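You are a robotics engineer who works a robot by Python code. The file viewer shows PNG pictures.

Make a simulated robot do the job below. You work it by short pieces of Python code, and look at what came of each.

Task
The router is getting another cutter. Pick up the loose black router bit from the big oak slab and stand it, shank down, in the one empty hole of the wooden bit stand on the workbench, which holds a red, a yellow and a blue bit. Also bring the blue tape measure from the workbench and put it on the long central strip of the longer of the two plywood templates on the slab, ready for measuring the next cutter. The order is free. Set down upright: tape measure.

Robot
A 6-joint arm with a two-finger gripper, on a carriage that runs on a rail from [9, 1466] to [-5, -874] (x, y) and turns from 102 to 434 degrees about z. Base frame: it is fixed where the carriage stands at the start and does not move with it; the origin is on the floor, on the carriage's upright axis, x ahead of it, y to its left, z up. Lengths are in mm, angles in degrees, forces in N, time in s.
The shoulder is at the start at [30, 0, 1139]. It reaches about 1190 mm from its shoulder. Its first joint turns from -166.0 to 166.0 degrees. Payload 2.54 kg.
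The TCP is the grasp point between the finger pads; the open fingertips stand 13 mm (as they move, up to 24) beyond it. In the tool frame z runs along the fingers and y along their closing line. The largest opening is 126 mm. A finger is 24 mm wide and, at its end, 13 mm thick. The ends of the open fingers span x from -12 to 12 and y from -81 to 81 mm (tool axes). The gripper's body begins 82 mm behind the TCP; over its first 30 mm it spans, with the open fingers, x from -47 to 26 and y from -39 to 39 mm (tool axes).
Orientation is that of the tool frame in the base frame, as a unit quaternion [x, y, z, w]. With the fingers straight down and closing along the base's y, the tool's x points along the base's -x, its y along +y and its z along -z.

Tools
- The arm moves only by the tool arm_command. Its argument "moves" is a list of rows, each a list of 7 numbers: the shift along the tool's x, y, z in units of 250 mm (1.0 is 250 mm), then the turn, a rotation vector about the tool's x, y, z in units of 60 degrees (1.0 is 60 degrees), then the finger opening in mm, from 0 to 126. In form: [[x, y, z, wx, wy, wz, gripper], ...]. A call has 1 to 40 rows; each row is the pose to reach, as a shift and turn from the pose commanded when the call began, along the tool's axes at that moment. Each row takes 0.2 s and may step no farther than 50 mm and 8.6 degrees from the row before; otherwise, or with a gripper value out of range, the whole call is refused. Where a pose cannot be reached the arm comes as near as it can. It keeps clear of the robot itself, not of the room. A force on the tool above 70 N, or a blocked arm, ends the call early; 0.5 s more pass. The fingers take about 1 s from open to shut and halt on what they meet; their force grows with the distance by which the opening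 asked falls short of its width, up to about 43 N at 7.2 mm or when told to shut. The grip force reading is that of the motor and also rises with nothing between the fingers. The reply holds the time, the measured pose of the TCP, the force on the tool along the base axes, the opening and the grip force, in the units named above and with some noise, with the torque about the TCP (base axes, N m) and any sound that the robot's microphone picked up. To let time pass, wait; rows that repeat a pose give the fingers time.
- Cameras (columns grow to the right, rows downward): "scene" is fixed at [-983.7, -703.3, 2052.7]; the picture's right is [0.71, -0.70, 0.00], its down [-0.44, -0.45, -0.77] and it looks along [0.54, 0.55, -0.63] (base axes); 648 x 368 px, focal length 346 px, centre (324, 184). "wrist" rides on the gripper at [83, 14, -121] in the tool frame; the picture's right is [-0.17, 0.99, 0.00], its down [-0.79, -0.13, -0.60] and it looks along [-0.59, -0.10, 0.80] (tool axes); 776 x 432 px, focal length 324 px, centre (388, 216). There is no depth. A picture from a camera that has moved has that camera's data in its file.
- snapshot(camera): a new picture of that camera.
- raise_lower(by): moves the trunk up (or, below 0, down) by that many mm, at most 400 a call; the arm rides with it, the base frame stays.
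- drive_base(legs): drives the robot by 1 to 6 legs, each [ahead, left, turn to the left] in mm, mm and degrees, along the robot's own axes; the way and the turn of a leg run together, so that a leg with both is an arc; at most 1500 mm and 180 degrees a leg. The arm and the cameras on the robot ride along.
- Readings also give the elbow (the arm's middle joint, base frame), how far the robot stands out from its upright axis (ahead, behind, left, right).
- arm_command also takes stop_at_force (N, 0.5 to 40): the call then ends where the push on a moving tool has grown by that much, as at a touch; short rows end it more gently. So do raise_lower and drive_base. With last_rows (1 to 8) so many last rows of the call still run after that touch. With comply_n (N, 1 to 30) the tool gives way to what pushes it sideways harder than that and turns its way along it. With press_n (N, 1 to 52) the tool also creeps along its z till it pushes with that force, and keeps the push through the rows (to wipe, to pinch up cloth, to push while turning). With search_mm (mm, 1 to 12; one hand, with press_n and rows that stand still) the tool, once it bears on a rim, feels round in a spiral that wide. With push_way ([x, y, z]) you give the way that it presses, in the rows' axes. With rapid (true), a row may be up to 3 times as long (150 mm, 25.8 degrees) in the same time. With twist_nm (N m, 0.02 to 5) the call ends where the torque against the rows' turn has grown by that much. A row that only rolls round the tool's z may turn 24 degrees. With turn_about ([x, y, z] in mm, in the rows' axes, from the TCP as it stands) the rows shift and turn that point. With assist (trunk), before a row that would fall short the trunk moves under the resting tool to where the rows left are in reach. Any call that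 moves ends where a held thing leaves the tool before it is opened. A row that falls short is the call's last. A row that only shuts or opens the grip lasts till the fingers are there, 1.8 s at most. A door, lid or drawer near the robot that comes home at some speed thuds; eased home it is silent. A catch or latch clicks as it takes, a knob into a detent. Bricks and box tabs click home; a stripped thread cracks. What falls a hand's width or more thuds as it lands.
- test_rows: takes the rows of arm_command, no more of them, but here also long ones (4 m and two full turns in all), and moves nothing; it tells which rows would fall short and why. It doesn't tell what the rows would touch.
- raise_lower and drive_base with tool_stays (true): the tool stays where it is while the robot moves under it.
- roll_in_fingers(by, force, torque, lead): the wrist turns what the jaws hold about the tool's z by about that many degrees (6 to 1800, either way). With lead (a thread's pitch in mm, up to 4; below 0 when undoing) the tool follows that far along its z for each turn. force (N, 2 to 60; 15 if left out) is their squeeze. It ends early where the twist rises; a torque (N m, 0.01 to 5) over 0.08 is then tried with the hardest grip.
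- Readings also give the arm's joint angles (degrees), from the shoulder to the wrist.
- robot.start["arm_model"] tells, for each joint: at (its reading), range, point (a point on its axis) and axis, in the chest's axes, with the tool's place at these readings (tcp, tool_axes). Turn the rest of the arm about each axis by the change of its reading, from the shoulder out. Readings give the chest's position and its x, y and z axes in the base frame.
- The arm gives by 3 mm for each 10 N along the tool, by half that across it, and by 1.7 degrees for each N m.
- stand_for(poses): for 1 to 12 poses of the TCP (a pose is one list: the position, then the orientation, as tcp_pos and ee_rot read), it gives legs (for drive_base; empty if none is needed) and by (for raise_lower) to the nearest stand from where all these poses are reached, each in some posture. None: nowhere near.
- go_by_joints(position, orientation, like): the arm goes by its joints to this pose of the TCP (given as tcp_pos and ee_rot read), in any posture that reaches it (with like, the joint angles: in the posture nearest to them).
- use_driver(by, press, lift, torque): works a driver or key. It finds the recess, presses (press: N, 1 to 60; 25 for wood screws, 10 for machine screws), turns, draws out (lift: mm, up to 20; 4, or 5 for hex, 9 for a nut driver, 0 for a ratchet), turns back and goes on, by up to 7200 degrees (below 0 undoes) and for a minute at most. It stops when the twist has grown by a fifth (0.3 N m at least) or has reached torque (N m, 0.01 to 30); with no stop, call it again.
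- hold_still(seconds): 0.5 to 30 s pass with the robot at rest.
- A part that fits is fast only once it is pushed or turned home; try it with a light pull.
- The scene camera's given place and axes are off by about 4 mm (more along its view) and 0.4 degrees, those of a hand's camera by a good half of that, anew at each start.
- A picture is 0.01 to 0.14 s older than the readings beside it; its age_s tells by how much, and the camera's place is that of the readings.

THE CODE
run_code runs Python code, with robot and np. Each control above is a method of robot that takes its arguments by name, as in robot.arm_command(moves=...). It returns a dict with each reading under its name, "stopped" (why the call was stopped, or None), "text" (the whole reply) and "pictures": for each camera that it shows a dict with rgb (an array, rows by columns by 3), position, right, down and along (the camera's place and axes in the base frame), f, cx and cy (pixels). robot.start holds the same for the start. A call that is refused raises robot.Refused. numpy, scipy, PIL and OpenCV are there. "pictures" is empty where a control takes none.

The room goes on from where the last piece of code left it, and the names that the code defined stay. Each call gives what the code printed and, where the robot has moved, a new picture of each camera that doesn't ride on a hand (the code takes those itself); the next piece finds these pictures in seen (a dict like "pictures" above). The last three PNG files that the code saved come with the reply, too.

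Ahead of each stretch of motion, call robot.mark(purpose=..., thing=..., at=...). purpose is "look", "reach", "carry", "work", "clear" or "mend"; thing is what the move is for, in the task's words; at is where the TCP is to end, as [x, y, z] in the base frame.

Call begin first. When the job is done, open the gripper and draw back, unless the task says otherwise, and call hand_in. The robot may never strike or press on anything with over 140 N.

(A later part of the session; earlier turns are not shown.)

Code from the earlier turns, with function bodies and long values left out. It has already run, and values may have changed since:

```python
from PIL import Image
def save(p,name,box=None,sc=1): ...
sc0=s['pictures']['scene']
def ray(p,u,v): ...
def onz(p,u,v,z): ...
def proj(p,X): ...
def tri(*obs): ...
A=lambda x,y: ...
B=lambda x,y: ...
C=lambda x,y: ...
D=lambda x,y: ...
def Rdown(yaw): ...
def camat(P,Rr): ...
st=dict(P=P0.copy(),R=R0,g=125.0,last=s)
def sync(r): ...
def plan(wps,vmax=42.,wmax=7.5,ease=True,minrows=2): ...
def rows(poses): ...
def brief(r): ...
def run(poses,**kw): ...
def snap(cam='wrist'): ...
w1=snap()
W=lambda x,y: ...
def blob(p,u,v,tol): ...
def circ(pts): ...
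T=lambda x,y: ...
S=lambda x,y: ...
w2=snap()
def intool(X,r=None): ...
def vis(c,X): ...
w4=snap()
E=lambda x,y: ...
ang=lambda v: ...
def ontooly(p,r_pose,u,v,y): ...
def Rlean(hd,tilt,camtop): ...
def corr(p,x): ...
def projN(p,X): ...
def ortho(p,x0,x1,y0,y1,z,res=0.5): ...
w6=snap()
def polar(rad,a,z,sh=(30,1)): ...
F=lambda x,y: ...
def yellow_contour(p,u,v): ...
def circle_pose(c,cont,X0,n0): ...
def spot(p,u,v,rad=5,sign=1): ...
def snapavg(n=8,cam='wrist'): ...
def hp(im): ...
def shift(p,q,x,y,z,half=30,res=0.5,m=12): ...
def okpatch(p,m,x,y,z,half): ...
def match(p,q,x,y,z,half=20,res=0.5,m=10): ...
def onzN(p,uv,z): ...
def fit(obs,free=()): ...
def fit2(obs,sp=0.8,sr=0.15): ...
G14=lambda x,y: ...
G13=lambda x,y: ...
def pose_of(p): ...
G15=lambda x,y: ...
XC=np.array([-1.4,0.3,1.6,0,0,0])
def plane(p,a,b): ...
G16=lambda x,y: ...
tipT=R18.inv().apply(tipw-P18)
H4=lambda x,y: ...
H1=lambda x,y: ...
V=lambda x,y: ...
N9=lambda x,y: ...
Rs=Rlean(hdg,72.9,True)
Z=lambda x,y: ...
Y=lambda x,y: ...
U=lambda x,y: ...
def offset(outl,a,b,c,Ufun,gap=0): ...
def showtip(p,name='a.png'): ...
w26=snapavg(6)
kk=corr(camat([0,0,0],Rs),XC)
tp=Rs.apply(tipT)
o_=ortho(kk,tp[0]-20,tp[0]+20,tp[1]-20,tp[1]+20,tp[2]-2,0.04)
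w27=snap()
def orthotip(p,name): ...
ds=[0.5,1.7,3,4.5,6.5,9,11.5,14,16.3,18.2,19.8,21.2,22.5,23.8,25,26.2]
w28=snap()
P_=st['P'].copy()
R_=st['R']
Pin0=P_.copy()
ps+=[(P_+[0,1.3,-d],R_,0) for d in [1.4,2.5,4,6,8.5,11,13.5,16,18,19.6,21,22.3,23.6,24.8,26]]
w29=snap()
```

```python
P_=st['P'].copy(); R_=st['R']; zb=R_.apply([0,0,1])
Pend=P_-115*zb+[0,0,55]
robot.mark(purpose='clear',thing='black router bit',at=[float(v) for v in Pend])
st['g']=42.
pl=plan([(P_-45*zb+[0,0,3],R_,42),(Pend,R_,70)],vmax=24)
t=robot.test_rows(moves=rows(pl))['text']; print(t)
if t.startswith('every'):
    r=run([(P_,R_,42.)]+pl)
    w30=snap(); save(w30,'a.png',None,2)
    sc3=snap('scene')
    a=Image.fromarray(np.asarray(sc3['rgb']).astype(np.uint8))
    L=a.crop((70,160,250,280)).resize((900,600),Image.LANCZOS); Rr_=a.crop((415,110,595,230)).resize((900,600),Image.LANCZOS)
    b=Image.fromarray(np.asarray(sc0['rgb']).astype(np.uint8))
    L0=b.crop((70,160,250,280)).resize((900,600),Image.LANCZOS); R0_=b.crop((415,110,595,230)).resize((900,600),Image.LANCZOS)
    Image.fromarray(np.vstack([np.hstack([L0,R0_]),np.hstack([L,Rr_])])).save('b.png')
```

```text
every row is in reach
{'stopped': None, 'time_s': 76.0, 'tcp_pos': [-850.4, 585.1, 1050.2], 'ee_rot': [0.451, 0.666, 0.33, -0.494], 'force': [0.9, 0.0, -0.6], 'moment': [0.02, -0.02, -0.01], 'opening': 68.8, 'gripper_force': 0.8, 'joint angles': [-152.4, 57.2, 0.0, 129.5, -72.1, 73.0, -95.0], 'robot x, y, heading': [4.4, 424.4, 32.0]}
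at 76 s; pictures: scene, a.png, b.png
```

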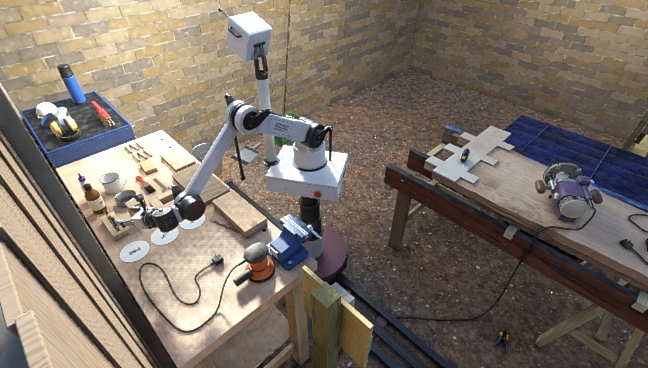

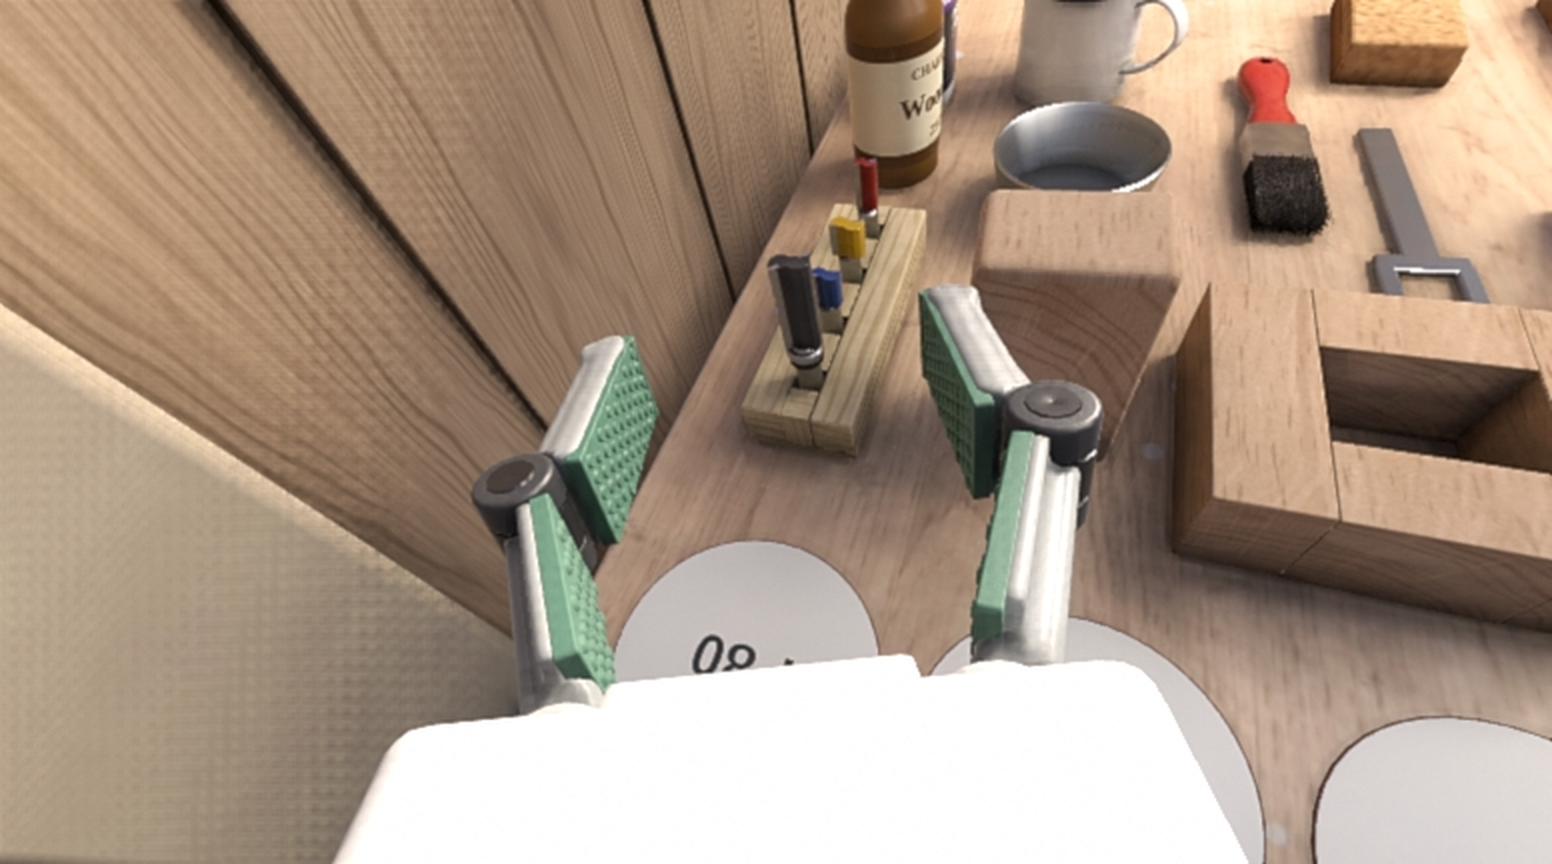

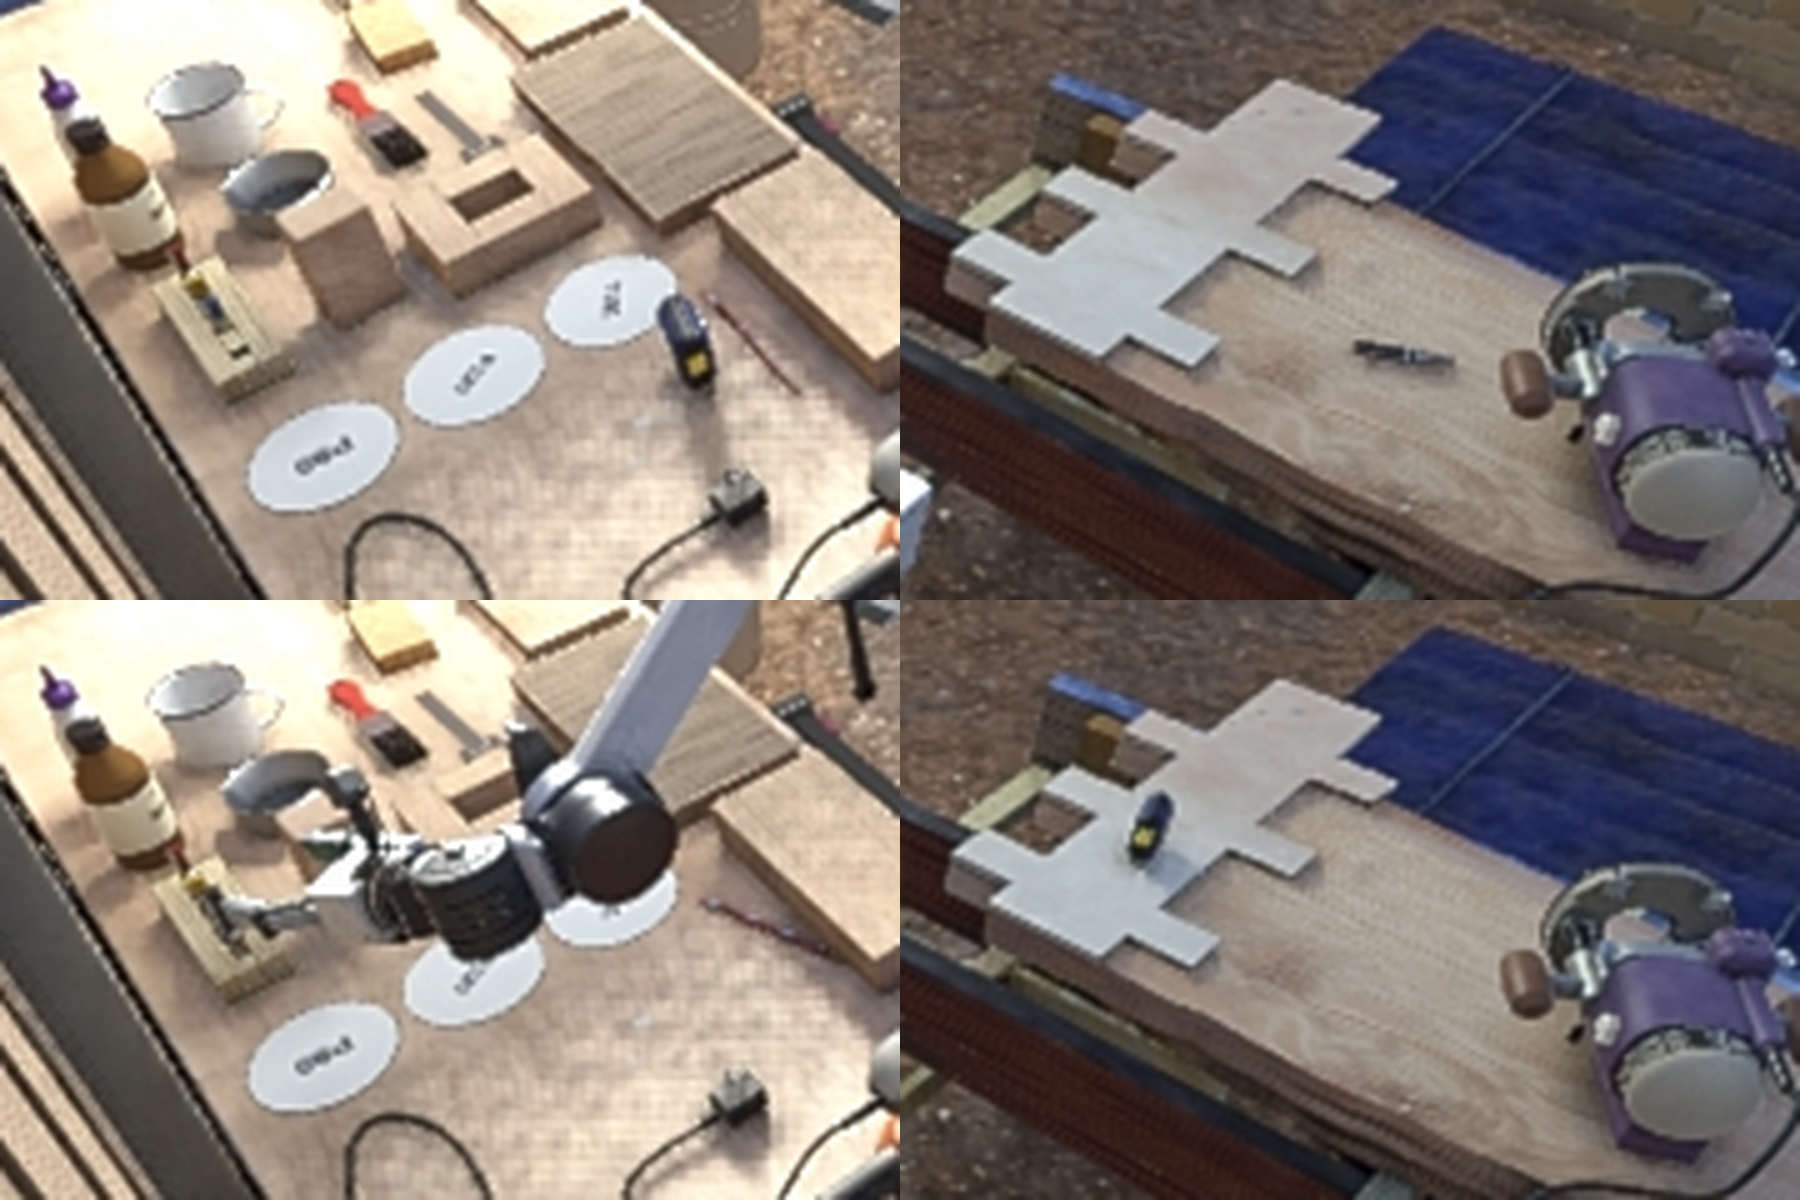

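```python
ims=[ortho(p,-590,-520,425,510,885,0.15) for p in (w1,w2,w4,w6)]
Image.fromarray(np.hstack(ims)).save('a.png')
e0,t0=onz(w2,*W(724,548),884),onz(w2,*W(414,58),884)
e1=onz(w4,*E(552,1035),884); u=onz(w4,*E(72,0),884)-e1; u/=np.linalg.norm(u); L=np.linalg.norm(e0-t0)
print('centre moved',np.linalg.norm((e0+t0)/2-(e1+u*L/2)),'turn',ang(-u)-ang(e0-t0))
print('now by scene',onz(sc3,70+705/5,160+(903-600)/5,884),onz(sc3,70+835/5,160+(950-600)/5,884))
```

```text
centre moved 22.031342863314485 turn 18.900000000000006
now by scene [-552.63  493.05  884.  ] [-499.23  355.79  884.  ]
at 76 s; pictures: a.png
```

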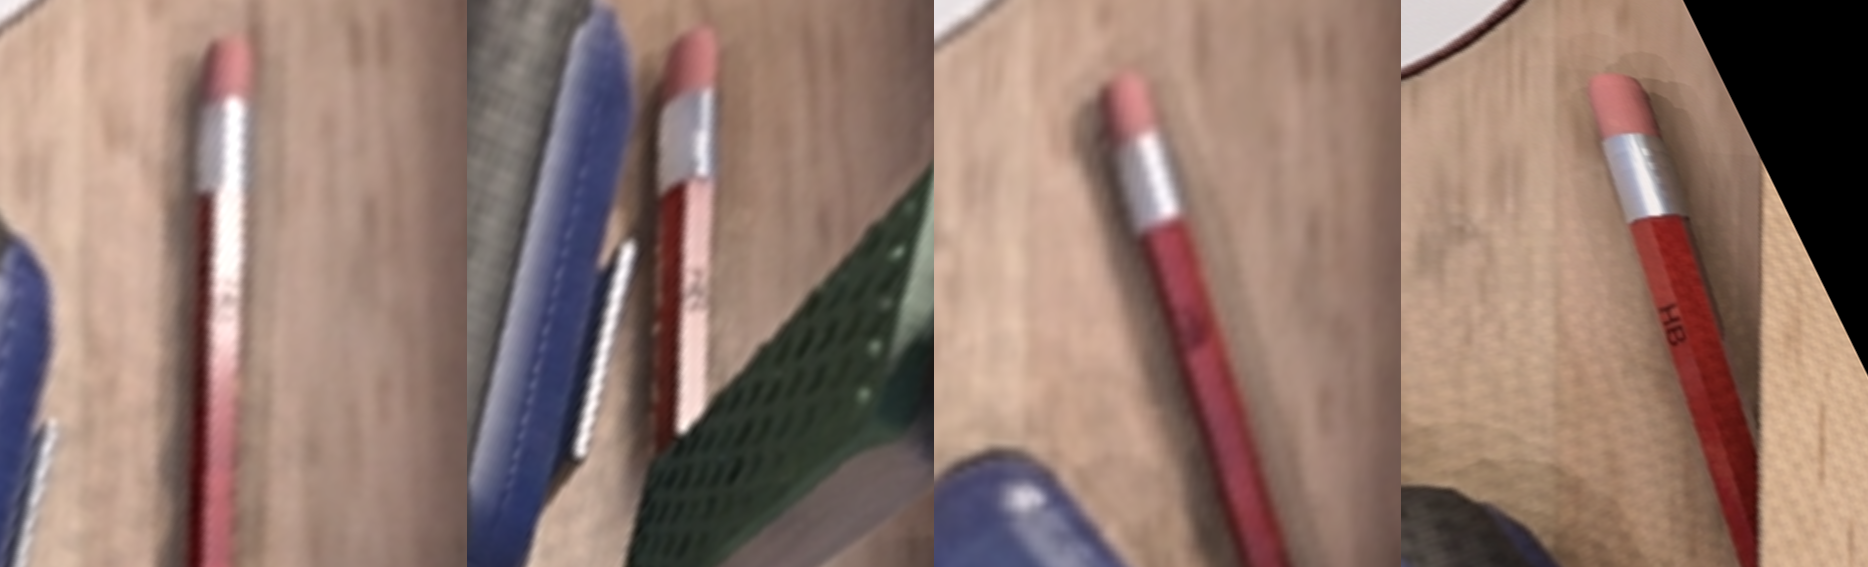

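Request:
hand_in()

```text
Handed in.
```

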